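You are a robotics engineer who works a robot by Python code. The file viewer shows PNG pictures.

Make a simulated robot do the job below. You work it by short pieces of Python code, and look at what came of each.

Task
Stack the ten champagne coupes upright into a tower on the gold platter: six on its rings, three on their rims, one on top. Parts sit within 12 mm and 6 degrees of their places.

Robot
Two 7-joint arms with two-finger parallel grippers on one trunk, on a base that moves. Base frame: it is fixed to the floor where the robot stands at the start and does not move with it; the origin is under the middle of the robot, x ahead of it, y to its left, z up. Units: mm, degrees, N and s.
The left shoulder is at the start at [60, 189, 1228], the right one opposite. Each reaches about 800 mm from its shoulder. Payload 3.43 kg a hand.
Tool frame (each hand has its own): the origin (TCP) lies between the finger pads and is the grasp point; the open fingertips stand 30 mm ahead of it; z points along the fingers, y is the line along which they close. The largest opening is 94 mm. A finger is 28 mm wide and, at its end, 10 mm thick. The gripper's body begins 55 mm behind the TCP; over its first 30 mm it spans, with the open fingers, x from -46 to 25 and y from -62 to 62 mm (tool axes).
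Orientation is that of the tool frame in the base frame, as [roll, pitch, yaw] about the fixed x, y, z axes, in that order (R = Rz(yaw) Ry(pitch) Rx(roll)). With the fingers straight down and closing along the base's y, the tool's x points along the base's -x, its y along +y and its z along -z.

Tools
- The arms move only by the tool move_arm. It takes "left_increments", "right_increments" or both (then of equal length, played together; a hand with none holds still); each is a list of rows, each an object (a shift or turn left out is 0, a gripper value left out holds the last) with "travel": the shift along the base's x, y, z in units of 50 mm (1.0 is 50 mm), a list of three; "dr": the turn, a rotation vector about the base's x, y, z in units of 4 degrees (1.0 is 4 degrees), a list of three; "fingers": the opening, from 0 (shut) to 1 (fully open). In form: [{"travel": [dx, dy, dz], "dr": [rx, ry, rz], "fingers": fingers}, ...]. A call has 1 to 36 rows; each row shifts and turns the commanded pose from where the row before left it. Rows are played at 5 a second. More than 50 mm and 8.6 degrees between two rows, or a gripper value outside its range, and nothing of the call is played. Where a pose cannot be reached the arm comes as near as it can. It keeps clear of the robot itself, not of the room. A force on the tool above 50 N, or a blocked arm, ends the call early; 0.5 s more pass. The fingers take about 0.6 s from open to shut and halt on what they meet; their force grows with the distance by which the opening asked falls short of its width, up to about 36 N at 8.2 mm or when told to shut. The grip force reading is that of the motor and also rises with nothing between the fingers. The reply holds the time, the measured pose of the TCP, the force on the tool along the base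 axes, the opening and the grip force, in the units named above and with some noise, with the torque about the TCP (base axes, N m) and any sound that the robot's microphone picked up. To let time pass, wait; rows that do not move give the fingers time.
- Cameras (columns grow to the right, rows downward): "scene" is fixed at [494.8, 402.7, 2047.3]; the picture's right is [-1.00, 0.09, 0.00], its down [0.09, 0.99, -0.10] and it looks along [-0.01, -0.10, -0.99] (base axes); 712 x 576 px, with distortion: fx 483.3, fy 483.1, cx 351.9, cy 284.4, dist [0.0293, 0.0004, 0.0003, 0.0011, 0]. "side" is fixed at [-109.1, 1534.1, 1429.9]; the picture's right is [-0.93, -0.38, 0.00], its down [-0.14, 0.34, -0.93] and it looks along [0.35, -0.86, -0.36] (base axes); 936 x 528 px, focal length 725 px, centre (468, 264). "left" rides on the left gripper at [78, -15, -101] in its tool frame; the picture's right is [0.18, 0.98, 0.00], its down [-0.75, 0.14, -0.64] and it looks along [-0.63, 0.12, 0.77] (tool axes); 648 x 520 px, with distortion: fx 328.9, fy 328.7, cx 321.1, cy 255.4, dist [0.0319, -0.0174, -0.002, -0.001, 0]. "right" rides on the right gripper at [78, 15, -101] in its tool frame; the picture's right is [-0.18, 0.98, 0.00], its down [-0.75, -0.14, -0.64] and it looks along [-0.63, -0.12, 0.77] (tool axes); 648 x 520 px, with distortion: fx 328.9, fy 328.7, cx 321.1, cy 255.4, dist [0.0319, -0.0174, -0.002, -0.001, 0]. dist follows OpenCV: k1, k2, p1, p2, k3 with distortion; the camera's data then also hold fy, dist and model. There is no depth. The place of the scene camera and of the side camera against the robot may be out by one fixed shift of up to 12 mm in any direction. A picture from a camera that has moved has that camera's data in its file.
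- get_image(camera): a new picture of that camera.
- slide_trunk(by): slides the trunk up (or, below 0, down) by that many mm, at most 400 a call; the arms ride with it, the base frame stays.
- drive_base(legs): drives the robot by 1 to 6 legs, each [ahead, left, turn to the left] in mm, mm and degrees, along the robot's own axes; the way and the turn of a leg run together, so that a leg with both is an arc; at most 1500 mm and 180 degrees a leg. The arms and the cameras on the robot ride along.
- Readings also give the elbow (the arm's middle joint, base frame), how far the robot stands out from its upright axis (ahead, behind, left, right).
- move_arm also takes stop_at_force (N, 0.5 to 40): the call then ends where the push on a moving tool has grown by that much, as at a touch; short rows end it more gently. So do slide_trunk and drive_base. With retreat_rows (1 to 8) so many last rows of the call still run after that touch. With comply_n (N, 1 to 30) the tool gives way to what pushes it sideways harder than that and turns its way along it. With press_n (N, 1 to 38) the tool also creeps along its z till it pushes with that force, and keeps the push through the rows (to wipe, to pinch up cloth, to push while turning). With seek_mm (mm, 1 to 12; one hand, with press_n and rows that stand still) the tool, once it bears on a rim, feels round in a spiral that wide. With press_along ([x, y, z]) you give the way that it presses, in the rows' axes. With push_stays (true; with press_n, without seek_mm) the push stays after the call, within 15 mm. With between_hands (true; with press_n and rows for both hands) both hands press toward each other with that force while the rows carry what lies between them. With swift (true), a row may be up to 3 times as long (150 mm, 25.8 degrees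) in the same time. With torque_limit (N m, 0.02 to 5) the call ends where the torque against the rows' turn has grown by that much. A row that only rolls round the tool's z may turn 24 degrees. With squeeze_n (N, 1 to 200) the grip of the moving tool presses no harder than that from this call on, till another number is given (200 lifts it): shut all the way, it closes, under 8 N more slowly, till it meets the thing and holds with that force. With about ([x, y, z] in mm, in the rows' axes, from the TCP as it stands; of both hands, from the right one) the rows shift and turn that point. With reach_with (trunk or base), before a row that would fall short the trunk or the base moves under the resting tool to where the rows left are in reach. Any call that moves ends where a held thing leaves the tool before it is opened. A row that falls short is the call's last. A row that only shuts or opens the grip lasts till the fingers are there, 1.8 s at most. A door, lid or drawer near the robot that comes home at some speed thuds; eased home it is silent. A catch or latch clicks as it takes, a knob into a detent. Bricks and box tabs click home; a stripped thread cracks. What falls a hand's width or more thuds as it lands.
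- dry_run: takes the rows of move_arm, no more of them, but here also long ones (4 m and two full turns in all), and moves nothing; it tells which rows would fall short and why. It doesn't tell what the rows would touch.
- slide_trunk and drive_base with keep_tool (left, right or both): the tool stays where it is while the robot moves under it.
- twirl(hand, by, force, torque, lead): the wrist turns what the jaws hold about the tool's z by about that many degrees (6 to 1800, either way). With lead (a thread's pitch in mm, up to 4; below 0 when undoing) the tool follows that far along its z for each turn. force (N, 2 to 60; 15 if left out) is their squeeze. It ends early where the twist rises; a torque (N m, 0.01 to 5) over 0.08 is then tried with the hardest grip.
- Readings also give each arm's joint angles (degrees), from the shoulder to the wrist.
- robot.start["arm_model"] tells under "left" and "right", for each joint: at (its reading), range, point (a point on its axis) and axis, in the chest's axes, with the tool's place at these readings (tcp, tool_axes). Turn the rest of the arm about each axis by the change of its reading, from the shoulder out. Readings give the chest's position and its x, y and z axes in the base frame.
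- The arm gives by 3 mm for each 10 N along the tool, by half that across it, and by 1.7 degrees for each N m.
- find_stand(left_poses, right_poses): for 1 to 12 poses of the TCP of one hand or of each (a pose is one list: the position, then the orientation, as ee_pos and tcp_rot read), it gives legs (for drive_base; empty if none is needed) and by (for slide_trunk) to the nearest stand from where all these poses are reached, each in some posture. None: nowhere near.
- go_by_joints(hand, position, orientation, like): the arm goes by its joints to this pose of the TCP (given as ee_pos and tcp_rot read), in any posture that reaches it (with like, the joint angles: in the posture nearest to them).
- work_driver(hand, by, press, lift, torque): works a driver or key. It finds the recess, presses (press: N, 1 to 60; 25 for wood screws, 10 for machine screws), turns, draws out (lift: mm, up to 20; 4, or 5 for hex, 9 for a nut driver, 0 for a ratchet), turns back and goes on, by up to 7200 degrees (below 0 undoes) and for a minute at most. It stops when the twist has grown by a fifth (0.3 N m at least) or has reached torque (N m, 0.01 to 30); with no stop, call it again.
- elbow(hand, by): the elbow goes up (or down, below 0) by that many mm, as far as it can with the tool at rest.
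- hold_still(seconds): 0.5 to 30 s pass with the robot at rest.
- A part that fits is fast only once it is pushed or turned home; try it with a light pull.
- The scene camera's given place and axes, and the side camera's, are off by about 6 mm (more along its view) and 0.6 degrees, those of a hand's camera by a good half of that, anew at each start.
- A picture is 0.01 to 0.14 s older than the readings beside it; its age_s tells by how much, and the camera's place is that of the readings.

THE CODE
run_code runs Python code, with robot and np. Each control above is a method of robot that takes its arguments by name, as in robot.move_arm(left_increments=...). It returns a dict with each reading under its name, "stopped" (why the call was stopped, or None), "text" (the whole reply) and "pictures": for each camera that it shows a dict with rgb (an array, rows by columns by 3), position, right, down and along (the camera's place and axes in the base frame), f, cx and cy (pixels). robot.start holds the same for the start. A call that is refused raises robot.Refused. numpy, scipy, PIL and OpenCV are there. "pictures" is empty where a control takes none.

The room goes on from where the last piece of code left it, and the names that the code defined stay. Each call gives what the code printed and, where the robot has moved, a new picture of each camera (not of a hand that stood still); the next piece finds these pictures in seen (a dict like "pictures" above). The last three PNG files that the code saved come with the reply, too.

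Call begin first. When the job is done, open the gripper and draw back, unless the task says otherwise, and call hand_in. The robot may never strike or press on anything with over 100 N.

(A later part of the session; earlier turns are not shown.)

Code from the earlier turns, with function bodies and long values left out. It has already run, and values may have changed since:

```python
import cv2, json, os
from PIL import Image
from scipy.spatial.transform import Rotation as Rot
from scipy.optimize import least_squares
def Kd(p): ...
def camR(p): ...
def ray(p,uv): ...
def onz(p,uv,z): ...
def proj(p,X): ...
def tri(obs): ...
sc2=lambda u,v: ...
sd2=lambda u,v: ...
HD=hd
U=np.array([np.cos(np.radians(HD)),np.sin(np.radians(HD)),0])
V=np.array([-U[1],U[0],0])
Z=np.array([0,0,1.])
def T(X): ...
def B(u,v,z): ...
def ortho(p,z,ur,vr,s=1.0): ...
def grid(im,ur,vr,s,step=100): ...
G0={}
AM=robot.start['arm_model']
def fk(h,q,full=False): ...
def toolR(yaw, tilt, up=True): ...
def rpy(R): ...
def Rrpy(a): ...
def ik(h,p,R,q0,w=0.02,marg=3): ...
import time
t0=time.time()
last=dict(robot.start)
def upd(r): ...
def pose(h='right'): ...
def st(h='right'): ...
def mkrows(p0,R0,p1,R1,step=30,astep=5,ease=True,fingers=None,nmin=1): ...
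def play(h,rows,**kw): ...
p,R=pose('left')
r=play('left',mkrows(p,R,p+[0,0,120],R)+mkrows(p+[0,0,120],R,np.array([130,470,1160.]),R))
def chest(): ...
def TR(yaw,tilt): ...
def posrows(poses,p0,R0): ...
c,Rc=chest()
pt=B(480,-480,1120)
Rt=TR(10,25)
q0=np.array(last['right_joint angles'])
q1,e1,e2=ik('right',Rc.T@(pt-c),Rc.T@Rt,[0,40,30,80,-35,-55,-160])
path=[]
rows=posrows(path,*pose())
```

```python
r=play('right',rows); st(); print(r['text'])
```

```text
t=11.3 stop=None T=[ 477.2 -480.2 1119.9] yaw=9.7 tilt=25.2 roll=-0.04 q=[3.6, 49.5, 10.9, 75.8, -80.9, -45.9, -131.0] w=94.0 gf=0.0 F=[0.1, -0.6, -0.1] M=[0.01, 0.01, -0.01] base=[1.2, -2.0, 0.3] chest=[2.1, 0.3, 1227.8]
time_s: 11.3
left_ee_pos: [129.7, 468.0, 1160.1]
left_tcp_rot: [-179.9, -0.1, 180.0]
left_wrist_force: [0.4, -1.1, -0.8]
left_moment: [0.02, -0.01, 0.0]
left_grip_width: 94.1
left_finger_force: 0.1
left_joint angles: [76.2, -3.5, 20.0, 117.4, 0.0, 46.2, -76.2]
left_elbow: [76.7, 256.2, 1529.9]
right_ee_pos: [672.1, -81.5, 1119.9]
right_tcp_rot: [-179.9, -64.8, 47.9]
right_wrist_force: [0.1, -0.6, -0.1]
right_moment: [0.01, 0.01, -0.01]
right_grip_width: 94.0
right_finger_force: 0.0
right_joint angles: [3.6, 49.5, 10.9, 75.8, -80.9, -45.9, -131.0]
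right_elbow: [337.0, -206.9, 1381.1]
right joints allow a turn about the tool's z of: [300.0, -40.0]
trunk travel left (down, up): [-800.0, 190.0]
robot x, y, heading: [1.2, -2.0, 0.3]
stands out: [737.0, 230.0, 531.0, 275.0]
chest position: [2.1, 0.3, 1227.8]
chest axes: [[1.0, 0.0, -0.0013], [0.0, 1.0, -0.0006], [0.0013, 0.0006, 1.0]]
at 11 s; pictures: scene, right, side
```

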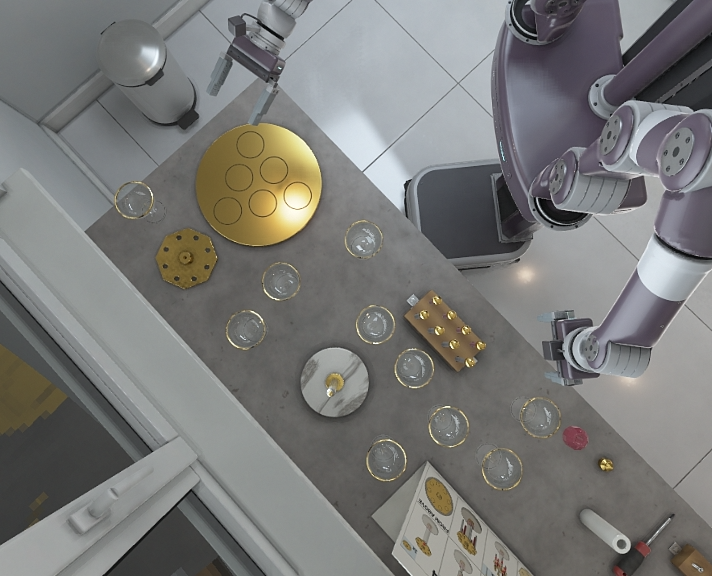

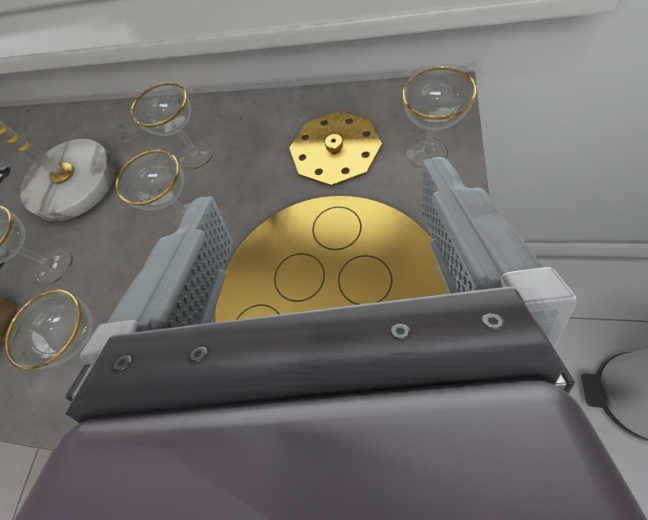

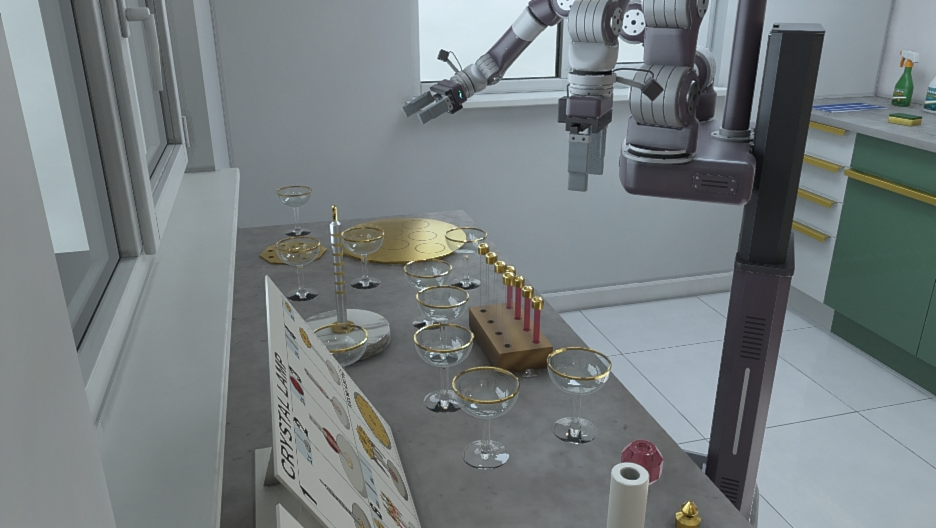

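```python
views=[]
def snap(cam='right',tag=''):
    r=upd(robot.get_image(camera=cam)); p=dict(r['pictures'][cam]); p['cam']=cam; p['tag']=tag
    if cam in('left','right'): p['tool']=pose(cam)
    p['base']=list(last['robot x, y, heading'])
    return p
def goto(u,v,z,yaw,tilt,h='right',step=30,astep=5,**kw):
    p,R=pose(h)
    return play(h,mkrows(p,R,B(u,v,z),TR(yaw,tilt),step,astep),**kw)
upd(robot.hold_still(seconds=0.5)); st()
r=robot.get_image(camera='right'); print(r.keys())
views.append(snap())
for tg in [(380,-450,1080,0,25),(400,-450,1000,0,20),(420,-400,1080,25,40),(380,-520,1060,-15,35)]:
    goto(*tg); st(); upd(robot.hold_still(seconds=0.5)); st(); views.append(snap())
def mont(ims,n=2):
    ims=list(ims)
    while len(ims)%n: ims.append(np.zeros_like(ims[0]))
    return np.vstack([np.hstack(ims[i:i+n]) for i in range(0,len(ims),n)])
Image.fromarray(mont([v['rgb'] for v in views[1:]])).save('m.png')
```

```text
t=11.8 stop=None T=[ 477.1 -480.3 1119.6] yaw=9.7 tilt=25.2 roll=-0.04 q=[3.6, 49.5, 10.9, 75.8, -81.0, -45.9, -130.9] w=94.0 gf=0.0 F=[0.2, -0.2, 0.1] M=[0.01, 0.0, 0.01] base=[1.2, -2.0, 0.3] chest=[2.1, 0.4, 1227.8]
dict_keys(['stopped', 'text', 'taken', 'pictures'])
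t=13.5 stop=None T=[ 380.7 -452.1 1081.4] yaw=0.1 tilt=25.0 roll=0.21 q=[7.1, 33.8, 27.1, 97.6, -55.9, -51.3, -160.7] w=94.0 gf=0.1 F=[-0.1, -0.4, -0.1] M=[-0.01, -0.01, -0.01] base=[1.2, -2.0, 0.3] chest=[1.8, 0.1, 1228.0]
t=14.0 stop=None T=[ 380.5 -451.7 1081.9] yaw=0.3 tilt=25.1 roll=0.13 q=[7.1, 33.7, 27.1, 97.7, -56.1, -51.3, -160.5] w=94.0 gf=0.1 F=[0.4, 0.1, 0.6] M=[0.0, -0.02, -0.01] base=[1.2, -2.0, 0.3] chest=[1.7, 0.3, 1228.1]
t=15.4 stop=None T=[ 399.9 -447.9  999. ] yaw=0.2 tilt=20.0 roll=-0.27 q=[5.4, 50.0, 29.7, 86.6, -48.3, -60.5, -168.9] w=94.0 gf=0.0 F=[-0.6, 0.0, 0.2] M=[0.04, -0.02, 0.02] base=[1.2, -2.0, 0.3] chest=[1.7, 0.1, 1228.1]
t=15.9 stop=None T=[ 400.9 -448.3  999.6] yaw=-0.0 tilt=20.0 roll=-0.24 q=[5.3, 50.0, 29.8, 86.6, -48.2, -60.5, -169.0] w=94.0 gf=0.0 F=[-0.8, -0.2, -0.5] M=[-0.01, 0.0, 0.03] base=[1.2, -2.0, 0.3] chest=[1.8, 0.3, 1228.1]
t=18.1 stop=None T=[ 419.3 -399.9 1079.6] yaw=24.5 tilt=39.7 roll=0.19 q=[0.8, 42.4, 12.5, 88.9, -98.4, -44.2, -130.9] w=94.0 gf=0.1 F=[0.6, -0.3, -0.6] M=[-0.01, -0.01, 0.01] base=[1.2, -2.0, 0.3] chest=[1.7, 0.5, 1228.1]
t=18.6 stop=None T=[ 420.3 -399.6 1078.3] yaw=24.5 tilt=39.7 roll=0.19 q=[0.8, 42.5, 12.5, 88.9, -98.3, -44.2, -130.9] w=94.0 gf=0.0 F=[-0.5, 0.5, 0.7] M=[-0.05, 0.02, -0.01] base=[1.2, -2.0, 0.3] chest=[1.9, 0.4, 1228.1]
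t=21.0 stop=None T=[ 379.8 -521.9 1060.6] yaw=-14.7 tilt=35.2 roll=-0.23 q=[7.4, 36.3, 25.7, 89.3, -51.1, -32.7, -152.6] w=94.0 gf=0.0 F=[-0.6, -0.7, -0.3] M=[-0.04, 0.05, -0.04] base=[1.2, -2.0, 0.3] chest=[1.8, 0.2, 1228.1]
t=21.5 stop=None T=[ 379.9 -521.7 1060.6] yaw=-14.7 tilt=35.3 roll=-0.17 q=[7.4, 36.3, 25.7, 89.3, -51.1, -32.7, -152.6] w=94.0 gf=0.0 F=[0.0, 0.2, -0.6] M=[0.0, 0.0, -0.07] base=[1.2, -2.0, 0.3] chest=[1.8, 0.2, 1228.1]
at 21 s; pictures: scene, right, side, m.png
```

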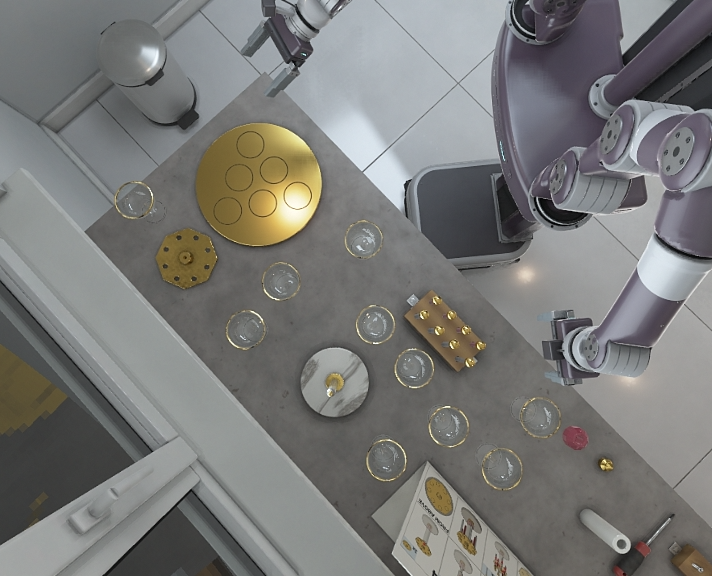

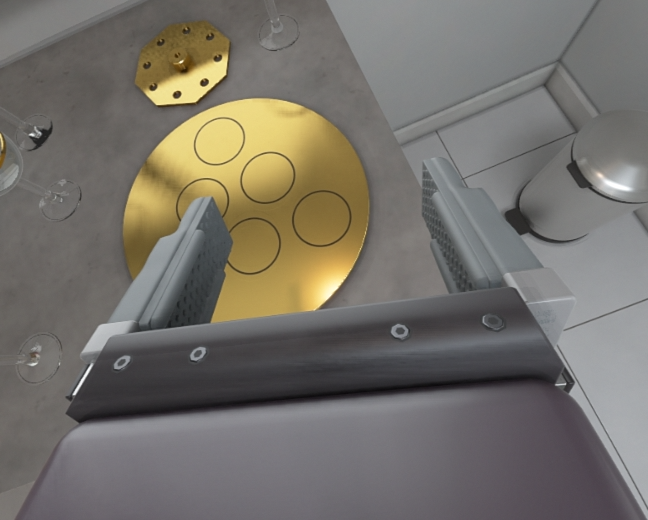

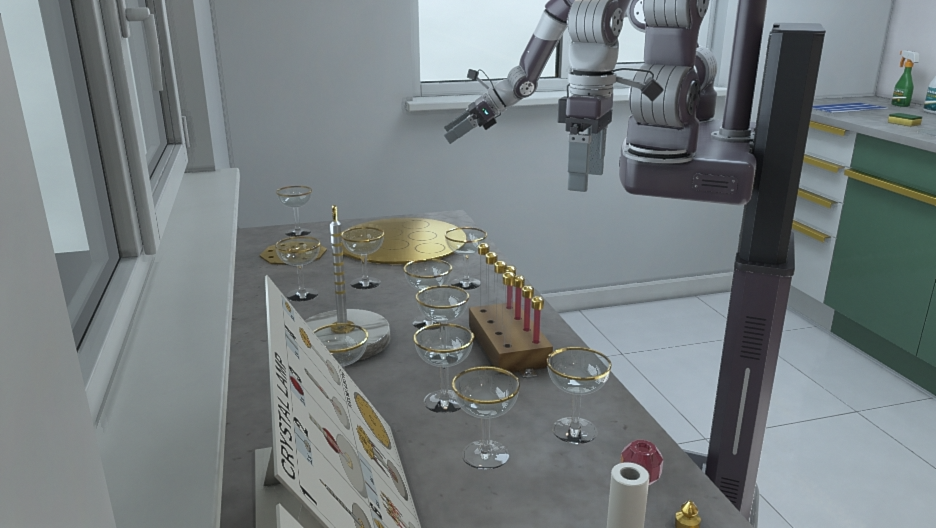

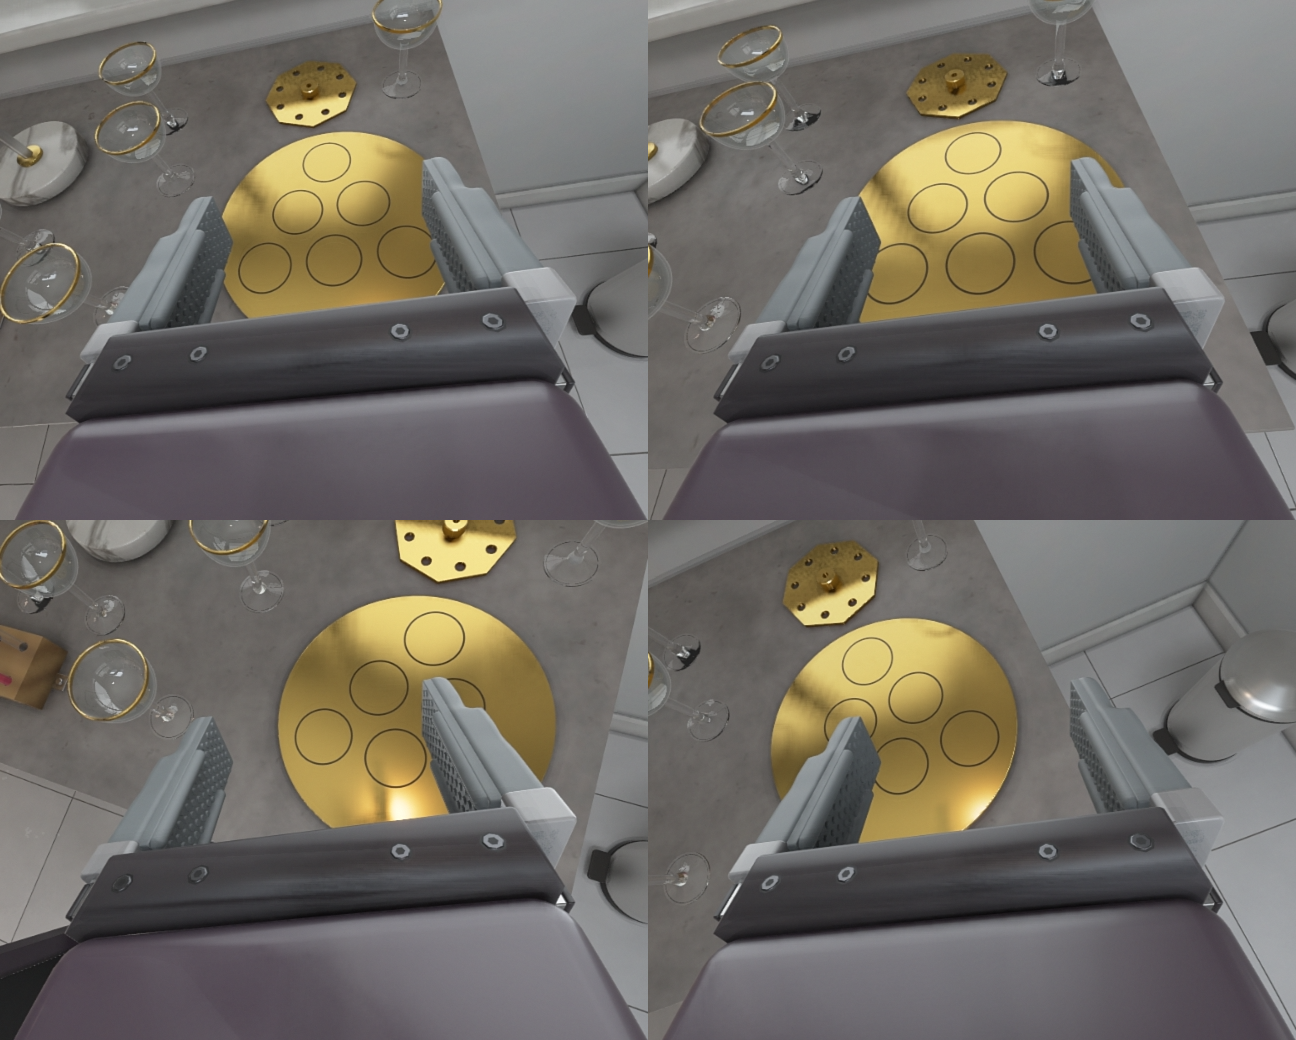

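```python
from scipy.ndimage import map_coordinates, gaussian_filter, gaussian_filter1d
CAL={'right':np.zeros(6),'left':np.zeros(6),'scene':np.zeros(6),'side':np.zeros(6)}
def corr(p,c=None,extra=None):
    c=CAL[p['cam']] if c is None else c
    if extra is not None: c=c+extra
    R=camR(p); q=dict(p)
    q['position']=np.array(p['position'])+R.T@c[:3]
    R2=Rot.from_rotvec(np.radians(c[3:])).as_matrix().T@R
    q['right'],q['down'],q['along']=R2
    return q
def fproj(p,X):
    R=np.array([p['right'],p['down'],p['along']]); Xc=(X-p['position'])@R.T
    x=Xc[...,0]/Xc[...,2]; y=Xc[...,1]/Xc[...,2]; d=p.get('dist',np.zeros(5)); r2=x*x+y*y
    k=1+d[0]*r2+d[1]*r2*r2
    xd=x*k+2*d[2]*x*y+d[3]*(r2+2*x*x); yd=y*k+d[2]*(r2+2*y*y)+2*d[3]*x*y
    return np.stack([p['f']*xd+p['cx'],p.get('fy',p['f'])*yd+p['cy']],-1)
def circ(C,r,th,n=None):
    e=np.cos(th)[:,None]*U+np.sin(th)[:,None]*V
    if n is not None:
        e=e-np.outer(e@n,n); e/=np.linalg.norm(e,axis=1)[:,None]
    return np.array(C)+r*e
def featim(p,kind):
    key='_f'+kind
    if key not in p:
        a=p['rgb'].astype(float)
        if kind=='ring':
            g=np.log(a[...,:2].mean(-1)+10); f=gaussian_filter(g,3)-gaussian_filter(g,.6); f=f*((gaussian_filter(a[...,0]-a[...,2],2))>20)
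        elif kind=='rim':
            f=gaussian_filter(((a[...,0]+a[...,1])/2-a[...,2])/(a.mean(-1)+30),.6)
        p[key]=f
    return p[key]
def track(p,q,C,r,kind,w=5,n=48,nrm=None,thr=None):
    th=np.linspace(0,2*np.pi,n,endpoint=False)
    X=circ(C,r,th,nrm)
    if ((X-q['position'])@q['along']).min()<15: return th[:0],np.zeros((0,2)),np.zeros((0,2))
    a=fproj(q,X); t=fproj(q,circ(C,r,th+.01,nrm))-a; t/=np.linalg.norm(t,axis=1)[:,None]; nn=np.c_[t[:,1],-t[:,0]]
    s=np.arange(-w-3,w+3.01,.25); f=featim(p,kind); H,W=f.shape
    pts=a[:,None]+s[None,:,None]*nn[:,None]
    prof=map_coordinates(f,[pts[...,1],pts[...,0]],order=1,mode='nearest')
    ok=(a[:,0]>4)&(a[:,0]<W-5)&(a[:,1]>4)&(a[:,1]<H-5)
    m=np.zeros((n,2))
    thr=thr or (0.08 if kind=='ring' else 0.12)
    for i in range(n):
        if not ok[i]: continue
        pr=prof[i]; j=12+np.argmax(pr[12:-12]); lo=pr[:j].min(); hi=pr[j:].min(); base=max(lo,hi)
        if pr[j]-base<thr or j==12 or j==len(pr)-13: ok[i]=False; continue
        half=(pr[j]+base)/2; j0=j; j1=j
        while j0>0 and pr[j0]>half: j0-=1
        while j1<len(pr)-1 and pr[j1]>half: j1+=1
        x0=s[j0]+.25*(half-pr[j0])/(pr[j0+1]-pr[j0]+1e-9); x1=s[j1]-.25*(half-pr[j1])/(pr[j1-1]-pr[j1]+1e-9)
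        m[i]=a[i]+nn[i]*(x0+x1)/2
    return th[ok],m[ok],nn[ok]
LAT=np.array([[2/np.sqrt(3),0],[.5/np.sqrt(3),.5],[.5/np.sqrt(3),-.5],[-1/np.sqrt(3),1],[-1/np.sqrt(3),0],[-1/np.sqrt(3),-1]])
def ringC(x,lat=LAT):
    a=np.radians(x[2]); M=np.array([[np.cos(a),-np.sin(a)],[np.sin(a),np.cos(a)]]); uv=x[:2]+x[3]*lat@M.T
    return uv[:,:1]*U+uv[:,1:]*V+x[4]*Z
RP=np.array([543.3,-443.5,-1,92.7,823,36.]); names=list(G0)
GP={k:T(G0[k])[:2] for k in names}; GZ=924.; GR=44.
sv=snap('scene'); dv=snap('side')
def avg(cam,n=4):
    L=[snap(cam) for i in range(n)]; p=L[0]; p['rgb']=np.mean([l['rgb'].astype(float) for l in L],0).round().astype(np.uint8); return p
sv=avg('scene'); dv=avg('side')
def draw(p,circs,s=2,q=None,pts=None):
    q=q or corr(p); im=cv2.resize(p['rgb'],None,fx=s,fy=s,interpolation=cv2.INTER_CUBIC)
    for cc in circs:
        X=circ(cc[0],cc[1],np.linspace(0,6.283,48),cc[2] if len(cc)>2 else None)
        if ((X-q['position'])@q['along']).min()<15: continue
        for a in (fproj(q,X)+.5)*s-.5:
            if abs(a).max()<1e4: cv2.circle(im,(int(round(a[0])),int(round(a[1]))),1,(255,0,0),-1)
    if pts is not None:
        for a in (np.array(pts)+.5)*s-.5: cv2.circle(im,(int(round(a[0])),int(round(a[1]))),1,(0,0,255),-1)
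    return im
allc=lambda:[(c,RP[5]) for c in ringC(RP)]+[(B(*GP[k],GZ),GR) for k in GP]
Image.fromarray(mont([draw(v,allc(),1) for v in views[:4]])).save('m.png')
```

```text
at 21 s; pictures: m.png
```

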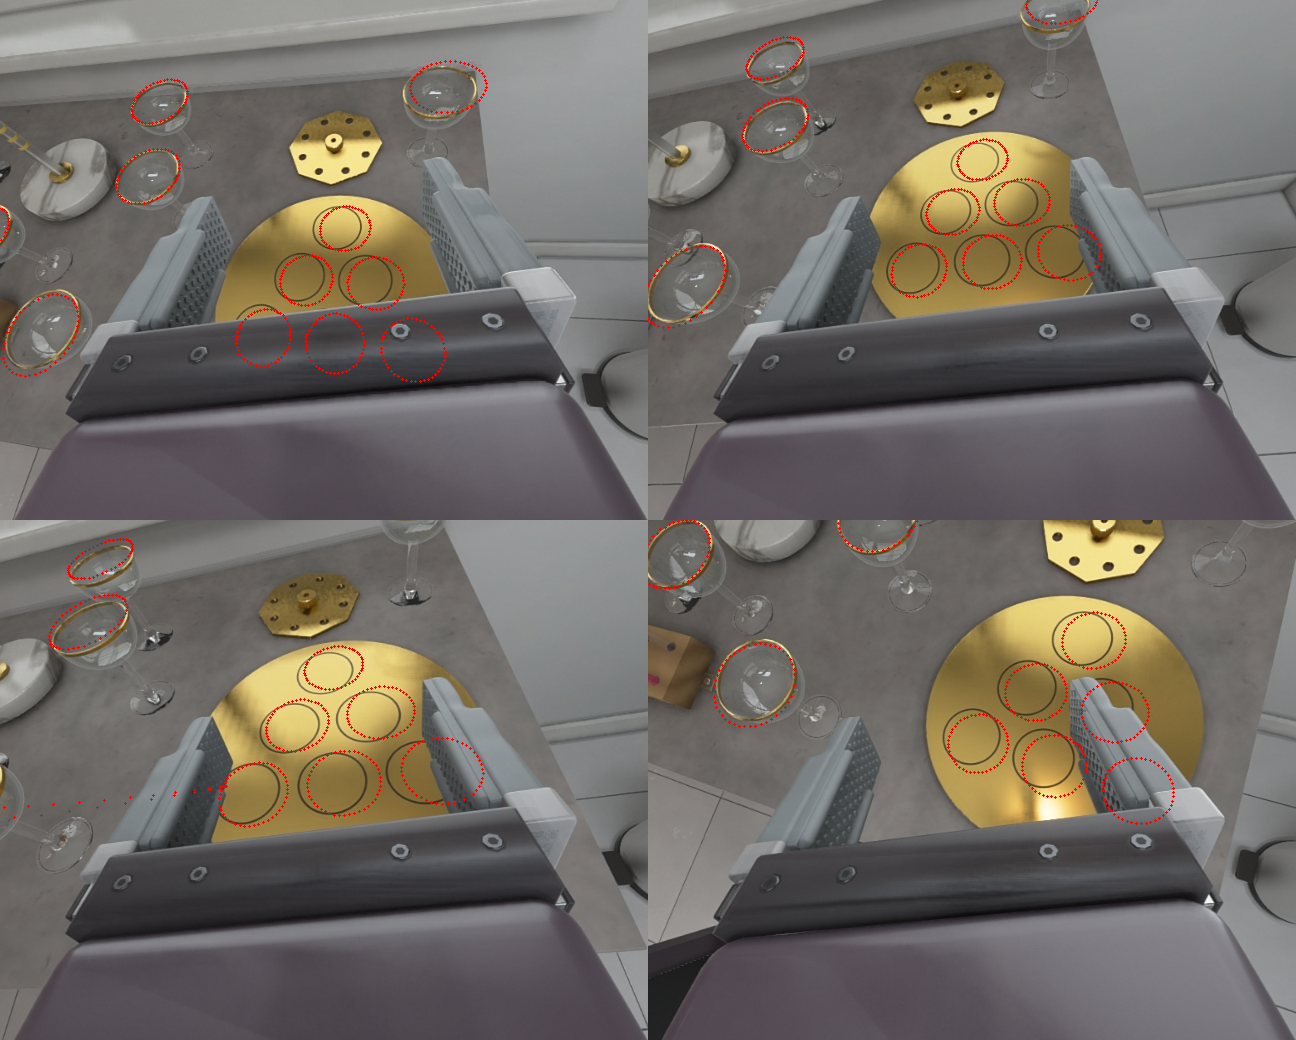

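```python
def coarse(p,q,C,r,kind,rad=16,nrm=None):
    th=np.linspace(0,2*np.pi,64,endpoint=False); X=circ(C,r,th,nrm)
    Xc=(X-q['position'])@np.array([q['right'],q['down'],q['along']]).T
    if Xc[:,2].min()<15 or (np.hypot(Xc[:,0],Xc[:,1])/Xc[:,2]).max()>1.6: return None
    a=fproj(q,X); f=featim(p,kind); f=gaussian_filter(f,1.0)-(gaussian_filter(f,4) if kind=='rim' else 0); f=np.clip(f,-.05,.15)
    g=np.arange(-rad,rad+.1,1.); dx,dy=np.meshgrid(g,g)
    sc=map_coordinates(f,[a[:,1]+dy[...,None],a[:,0]+dx[...,None]],order=1,cval=0).mean(-1)
    i=np.unravel_index(sc.argmax(),sc.shape)
    return np.array([dx[i],dy[i]]),sc[i]
def track2(p,q,C,r,kind,rad=16,w=3,nrm=None,minsc=.025,**kw):
    c=coarse(p,q,C,r,kind,rad,nrm)
    if c is None or c[1]<minsc: return None
    q2=dict(q); q2['cx']=q['cx']+c[0][0]; q2['cy']=q['cy']+c[0][1]
    o=track(p,q2,C,r,kind,w,nrm=nrm,**kw)
    return o if len(o[0])>=14 else None
def bundle(vs,gl,rad,w,verbose=True):
    global RP,GZ,GR
    obs=[]
    for vi,p in enumerate(vs):
        q=corr(p,extra=p.get('ex'))
        rr=rad if p['cam'] in('right','left') else min(rad,4)
        if p.get('rings',True) and p['cam']!='side':
            for i,c in enumerate(ringC(RP)):
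                o=track2(p,q,c,RP[5],'ring',rr,w)
                if o: obs.append((vi,('ring',i))+o)
        for k in gl:
            if k in p.get('gone',[]): continue
            if p['cam']=='side' and k in 'CDB': continue
            o=track2(p,q,B(*GP[k],GZ),GR,'rim',rr,w)
            if o: obs.append((vi,('rim',k))+o)
    cams=['right','scene','side','left']
    x0=np.r_[np.concatenate([CAL[c] for c in cams]),RP,GZ,GR,np.concatenate([GP[k] for k in gl]),np.concatenate([p.get('ex',np.zeros(6)) for p in vs])]
    ng=len(gl)
    sig=np.r_[[2.5]*3,[.3]*3,[8]*3,[.5]*3,[8]*3,[.5]*3,[2.5]*3,[.3]*3]
    def f(x,split=False):
        cal={c:x[6*i:6*i+6] for i,c in enumerate(cams)}; rp=x[24:30]; gz,gr=x[30:32]; gp=dict(zip(gl,x[32:32+2*ng].reshape(-1,2))); ex=x[32+2*ng:].reshape(-1,6)
        qs=[corr(p,cal[p['cam']],ex[i]) for i,p in enumerate(vs)]; rc=ringC(rp); out=[]
        for vi,(kind,k),th,m,nn in obs:
            X=circ(rc[k],rp[5],th) if kind=='ring' else circ(B(*gp[k],gz),gr,th)
            out.append(((fproj(qs[vi],X)-m)*nn).sum(1))
        if split: return out
        res=np.concatenate(out); res=np.sign(res)*np.sqrt(2*(np.sqrt(1+(res/.5)**2)-1))*.5
        exs=np.array([[.5]*3+[.08]*3 if p['cam'] in('right','left') else [.01]*6 for p in vs])
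        return np.r_[res,x[:24]/sig,(ex/exs).ravel()]
    r=least_squares(f,x0,max_nfev=15,x_scale='jac'); x=r.x
    for i,c in enumerate(cams): CAL[c]=x[6*i:6*i+6].copy()
    RP=x[24:30].copy(); GZ,GR=x[30:32]
    for i,k in enumerate(gl): GP[k]=x[32+2*i:34+2*i].copy()
    for i,p in enumerate(vs): p['ex']=x[32+2*ng:].reshape(-1,6)[i].copy()
    if verbose:
        sd=np.sqrt(np.diag(np.linalg.pinv(r.jac.T@r.jac)))
        out=f(x,True)
        with np.printoptions(precision=2):
            for vi in range(len(vs)): print(vi,vs[vi]['cam'],vs[vi]['ex'],' '.join(f"{o[1][1]}:{np.median(abs(e)):.2f}({len(e)})" for o,e in zip(obs,out) if o[0]==vi))
            for i,c in enumerate(cams): print(c,CAL[c],sd[6*i:6*i+6])
            print('RP',RP,sd[24:30],'GZ,GR',GZ,GR,sd[30:32]); print({k:GP[k].round(1).tolist() for k in gl})
t0=time.time()
VS=[sv,dv]+views
bundle(VS,names,18,3,False); bundle(VS,names,5,3,False); bundle(VS,names,2,3); print(time.time()-t0)
Image.fromarray(mont([draw(v,allc(),1) for v in views[:4]])).save('m.png')
```

```text
0 scene [ 0.  0.  0. -0. -0.  0.] 0:0.05(48) 1:0.05(48) 2:0.07(48) 3:0.06(48) 4:0.03(48) 5:0.06(48) A:0.16(38) B:0.13(16) C:0.09(17) D:0.15(23) E:0.15(18) F:0.16(29) G:0.12(28) H:0.16(40) I:0.13(33) J:0.12(24)
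1 side [ 0.  0. -0. -0. -0.  0.] E:0.12(19) F:0.07(34) G:0.18(40) H:0.12(27) I:0.09(38) J:0.21(39)
2 right [ 0.25 -0.16  0.32  0.03  0.11  0.  ] 0:0.04(48) 1:0.05(48) 2:0.04(43) 3:0.05(16) A:0.10(48) B:0.15(43) C:0.16(48) D:0.12(44)
3 right [ 0.24  0.4  -0.57 -0.01 -0.02 -0.01] 0:0.04(48) 1:0.04(48) 2:0.04(48) 3:0.04(48) 4:0.03(48) 5:0.05(42) A:0.14(28) B:0.13(41) C:0.16(47) D:0.12(44)
4 right [ 0.01 -0.27 -0.03 -0.02 -0.01  0.01] 0:0.04(48) 1:0.04(48) 2:0.03(48) 3:0.06(39) 4:0.06(48) 5:0.09(29) C:0.11(46) D:0.13(44)
5 right [-0.06  0.08  0.25 -0.02  0.    0.01] 0:0.03(48) 1:0.05(48) 2:0.07(15) 3:0.02(48) 4:0.04(48) B:0.11(48) C:0.19(21) E:0.12(32)
6 right [-0.41 -0.05 -0.04  0.01 -0.08 -0.02] 0:0.03(48) 1:0.05(34) 2:0.03(48) 4:0.04(40) 5:0.03(48)
right [ 0.62  0.21 -1.88 -0.15  0.13 -0.09] [1.39 1.17 1.64 0.08 0.09 0.15]
scene [ 4.3   6.26  6.32 -0.52 -0.11  0.33] [3.71 3.82 3.5  0.16 0.16 0.16]
side [ 0.62 10.66 -0.06 -0.34 -0.13  0.08] [5.04 3.22 5.84 0.12 0.19 0.12]
left [ 0. -0.  0. -0.  0. -0.] [2.5 2.5 2.5 0.3 0.3 0.3]
RP [ 551.88 -431.83   -1.21   92.71  808.05   35.7 ] [1.36 1.45 0.16 0.33 2.11 0.13] GZ,GR 910.9219601480845 43.91179857768243 [1.95 0.15]
{'A': [800.1, -569.3], 'B': [471.4, -122.3], 'C': [681.0, -185.2], 'D': [817.4, -159.8], 'E': [591.1, 41.1], 'F': [596.4, 175.0], 'G': [631.6, 322.4], 'H': [786.1, 277.4], 'I': [610.5, 470.1], 'J': [467.2, 451.2]}
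16.052836656570435
at 21 s; pictures: m.png
```

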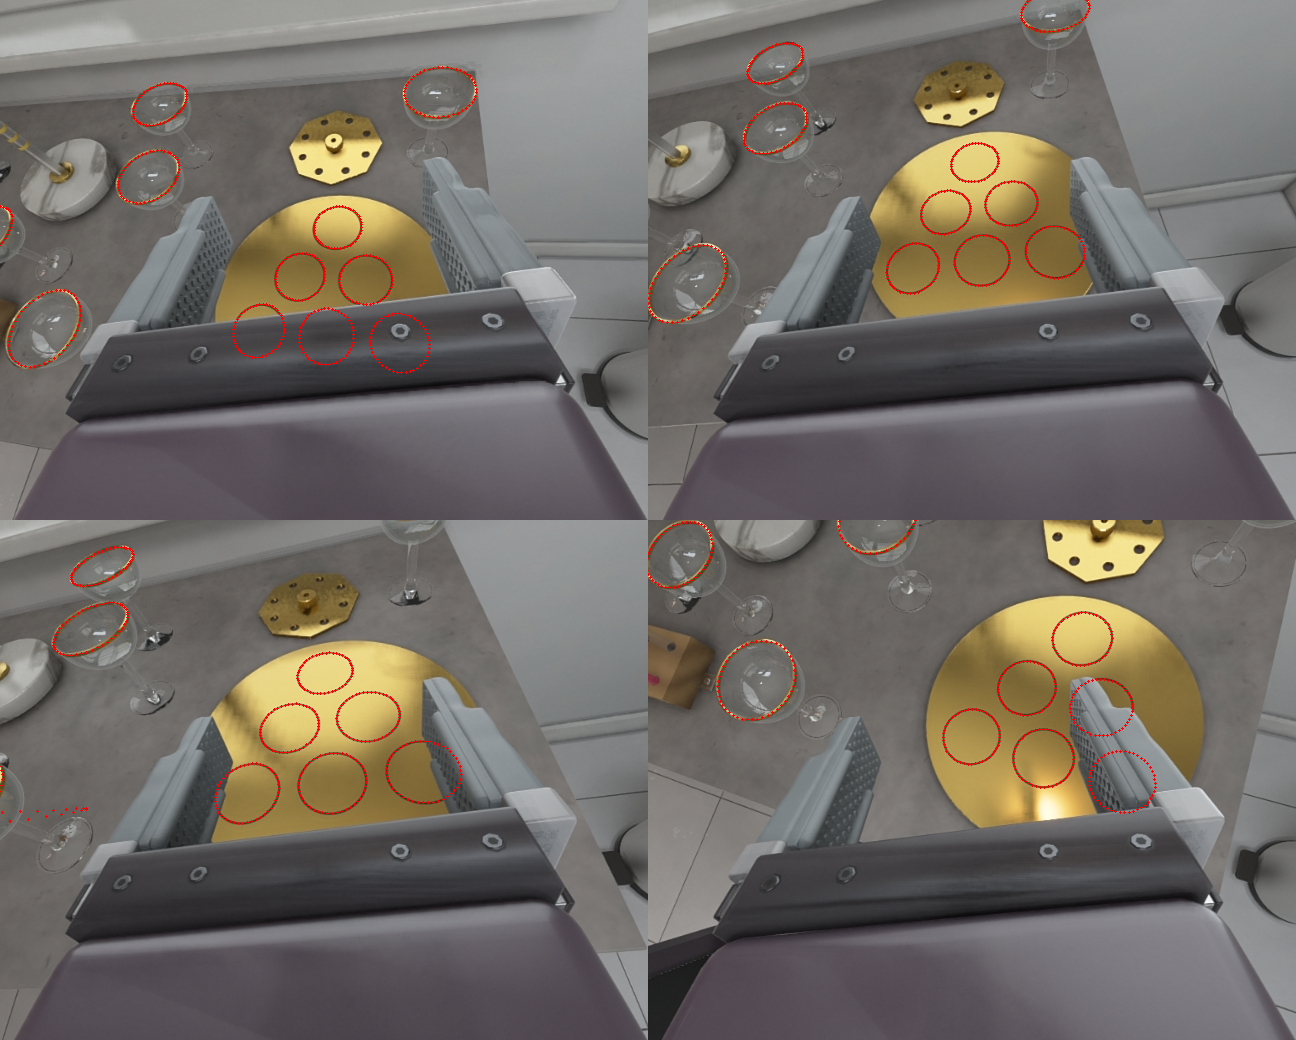

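```python
def vplane(p,C,hr=(-70,70),zr=(780,940),s=5,dirn=None,gridstep=10):
    q=corr(p,extra=p.get('ex')); d=np.array(C)-q['position'] if dirn is None else np.array(dirn,float); d[2]=0; d/=np.linalg.norm(d); e=np.cross(d,Z)
    hs=np.arange(hr[0],hr[1],1/s); zs=np.arange(zr[1],zr[0],-1/s); hh,zz=np.meshgrid(hs,zs)
    X=np.array([C[0],C[1],0])+hh[...,None]*e+zz[...,None]*Z
    uv=fproj(q,X).astype(np.float32); im=cv2.remap(p['rgb'],uv[...,0],uv[...,1],cv2.INTER_CUBIC)
    for z in range(zr[0],zr[1],gridstep):
        y=int((zr[1]-z)*s); cv2.line(im,(0,y),(25,y),(255,255,0),1); cv2.putText(im,str(z),(27,y+4),0,.4,(255,255,0),1)
        for h in range(hr[0],hr[1],gridstep): cv2.circle(im,(int((h-hr[0])*s),y),1,(255,0,0) if h else (0,255,0),-1)
    return im
Image.fromarray(np.hstack([vplane(dv,B(*GP['I'],0)),vplane(dv,B(*GP['J'],0))])).save('m.png')
q=corr(dv); qs=corr(sv)
for nm,a,b in [('corner',(529,144),(793,180)),('lamp',(659,788),(403,168)),('peg',(849,629),(850,284)),('peg',(873,600),(931,350)),('card',(785,1107),(200,376)),('sill',(44,336),(114,56)),('footI',(980,915),(858,912)),('footJ',(1049,822),(1125,838)),('red',(1151,876),(1327,885)),('tube',(1242,1088),(1289,968)),('oct',(371,516),(290,292))]:
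    X,e=tri([(qs,sc2(*a)),(q,sd2(*b))]); print(nm,T(X),e)
ur,vr=(-100,1050),(-800,800)
qq=dict(qs); Image.fromarray(grid(ortho(qq,800,ur,vr,1),ur,vr,1)).save('ortho.png')
```

```text
corner [ 328.3 -650.   793.5] [2.1, 2.1]
lamp [ 759.2   74.1 1056.6] [0.6, 0.6]
peg [500.1  99.2 968.6] [0.2, 0.2]
peg [448.8  98.7 919.6] [1.1, 1.1]
card [ 877.6  373.5 1061.8] [0.1, 0.1]
sill [ 937.  -799.5  922.6] [1.1, 1.1]
footI [610.5 474.2 801.6] [0.4, 0.4]
footJ [468.  454.5 802. ] [0.1, 0.1]
red [428.  567.9 843.7] [3.6, 3.6]
tube [539.  733.  946.6] [0.6, 0.6]
oct [ 815.8 -414.4  814.1] [3.8, 3.8]
at 21 s; pictures: m.png, ortho.png
```

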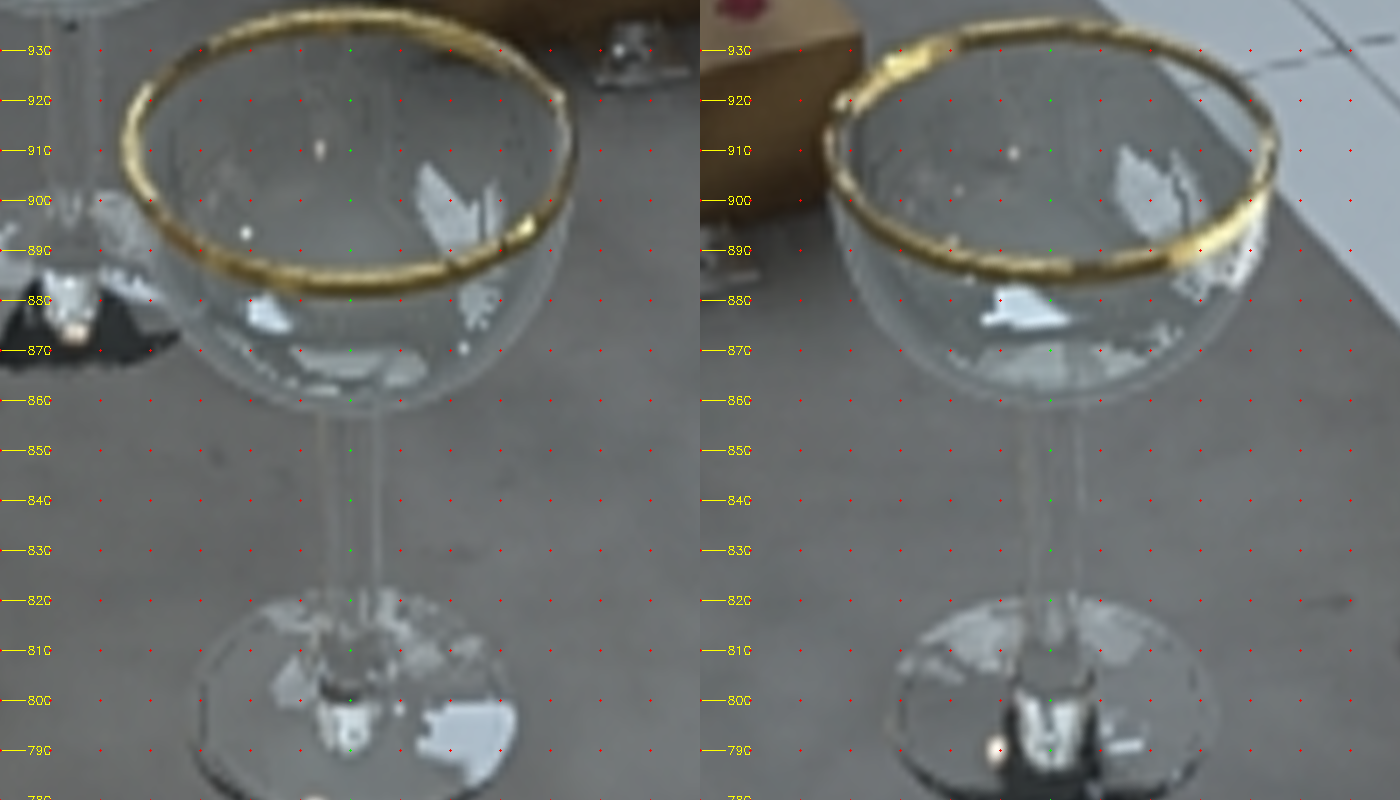

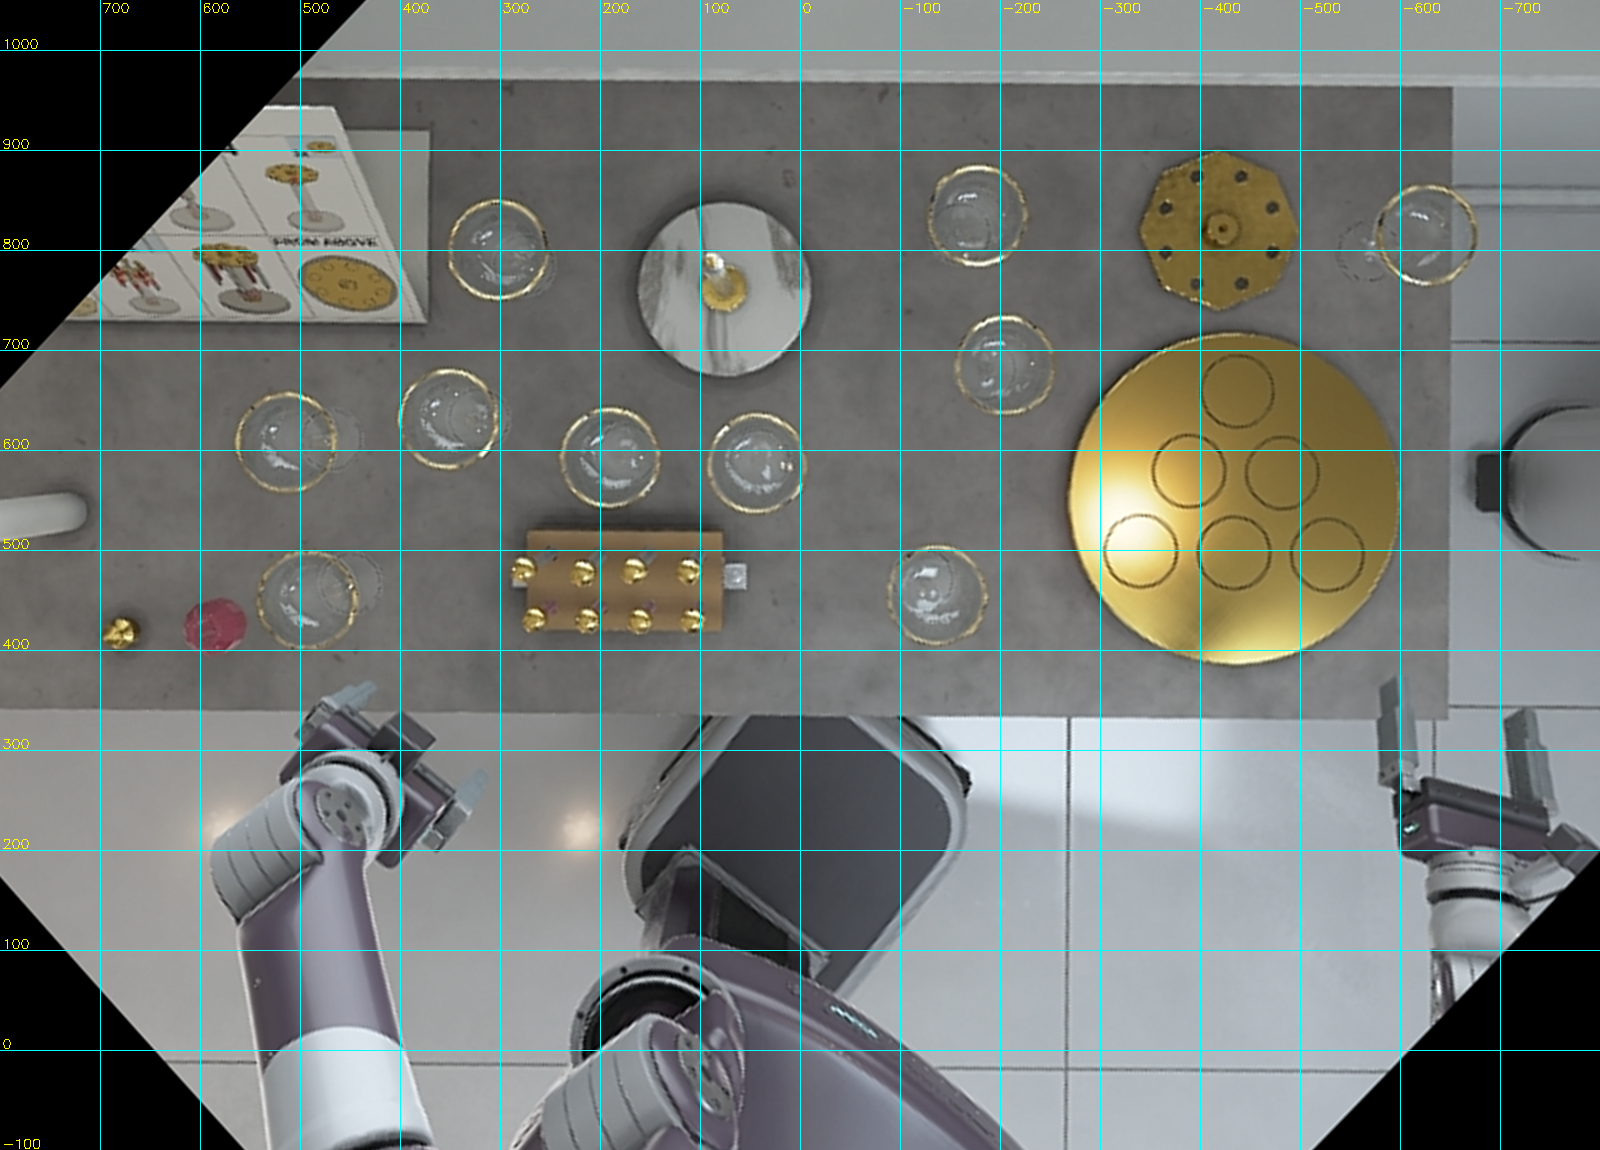

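```python
for dz in (-320,-250,-120):
  for d in (300,380,460):
    out=[]
    for off in (30,45,60,80):
        w=np.array([59+d,-190,dz*1.]); R=toolR(off,20); p=w+R[:,2]*205
        q,e1,e2=ik('right',p,R,[0,50,25,85,-50,-55,-160],w=.1)
        out.append(f"{off}:{q[1:].round().astype(int).tolist()} e{e1:.0f}")
    print(dz,d,' | '.join(out))
# chest underside from the side picture
qs=corr(sv); qd=corr(dv)
Image.fromarray(cv2.resize(seen['side']['rgb'][0:260,400:850],None,fx=3,fy=3,interpolation=cv2.INTER_CUBIC)).save('m.png')
for X in ([60,189,1128],[60,189,1050],[150,189,1050],[60,260,1050]): print(X,(fproj(qd,np.array(X,float))-[400,0])*3)
```

```text
-320 300 30:[59, 91, 12, -35, -55, -169] e1 | 45:[59, 84, 24, -50, -61, -169] e0 | 60:[59, 80, 29, -64, -65, -169] e0 | 80:[60, 78, 32, -84, -68, -169] e0
-320 380 30:[74, 51, 38, -35, -55, -169] e0 | 45:[77, 38, 51, -50, -61, -169] e0 | 60:[80, 31, 58, -64, -65, -169] e0 | 80:[82, 27, 61, -84, -68, -169] e0
-320 460 30:[97, 10, 45, -40, -46, -161] e0 | 45:[98, 9, 45, -58, -52, -155] e0 | 60:[98, 8, 46, -73, -58, -151] e0 | 80:[98, 8, 46, -91, -68, -150] e0
-250 300 30:[37, 92, 35, -36, -56, -169] e3 | 45:[37, 89, 41, -50, -61, -169] e0 | 60:[39, 84, 46, -64, -65, -169] e0 | 80:[39, 82, 48, -84, -68, -169] e0
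-250 380 30:[56, 57, 49, -35, -55, -169] e0 | 45:[60, 44, 62, -50, -61, -169] e0 | 60:[64, 37, 68, -64, -65, -169] e0 | 80:[66, 32, 72, -84, -68, -169] e0
-250 460 30:[79, 17, 58, -39, -48, -163] e0 | 45:[80, 16, 59, -56, -53, -158] e0 | 60:[80, 15, 59, -71, -59, -154] e0 | 80:[80, 15, 60, -90, -68, -153] e0
-120 300 30:[9, 79, 74, -35, -55, -169] e0 | 45:[15, 69, 82, -50, -61, -169] e0 | 60:[19, 63, 87, -64, -65, -169] e0 | 80:[21, 60, 89, -84, -68, -169] e0
-120 380 30:[39, 37, 85, -35, -55, -169] e0 | 45:[44, 28, 92, -51, -59, -167] e0 | 60:[44, 27, 92, -66, -63, -165] e0 | 80:[45, 26, 93, -86, -68, -163] e0
-120 460 30:[56, 20, 74, -42, -45, -159] e0 | 45:[56, 18, 75, -59, -51, -153] e0 | 60:[57, 18, 76, -74, -58, -149] e0 | 80:[57, 17, 76, -92, -68, -148] e0
[60, 189, 1128] [783.  440.9]
[60, 189, 1050] [771.  564.6]
[150, 189, 1050] [627.5 550.3]
[60, 260, 1050] [752.5 594.7]
at 21 s; pictures: m.png
```

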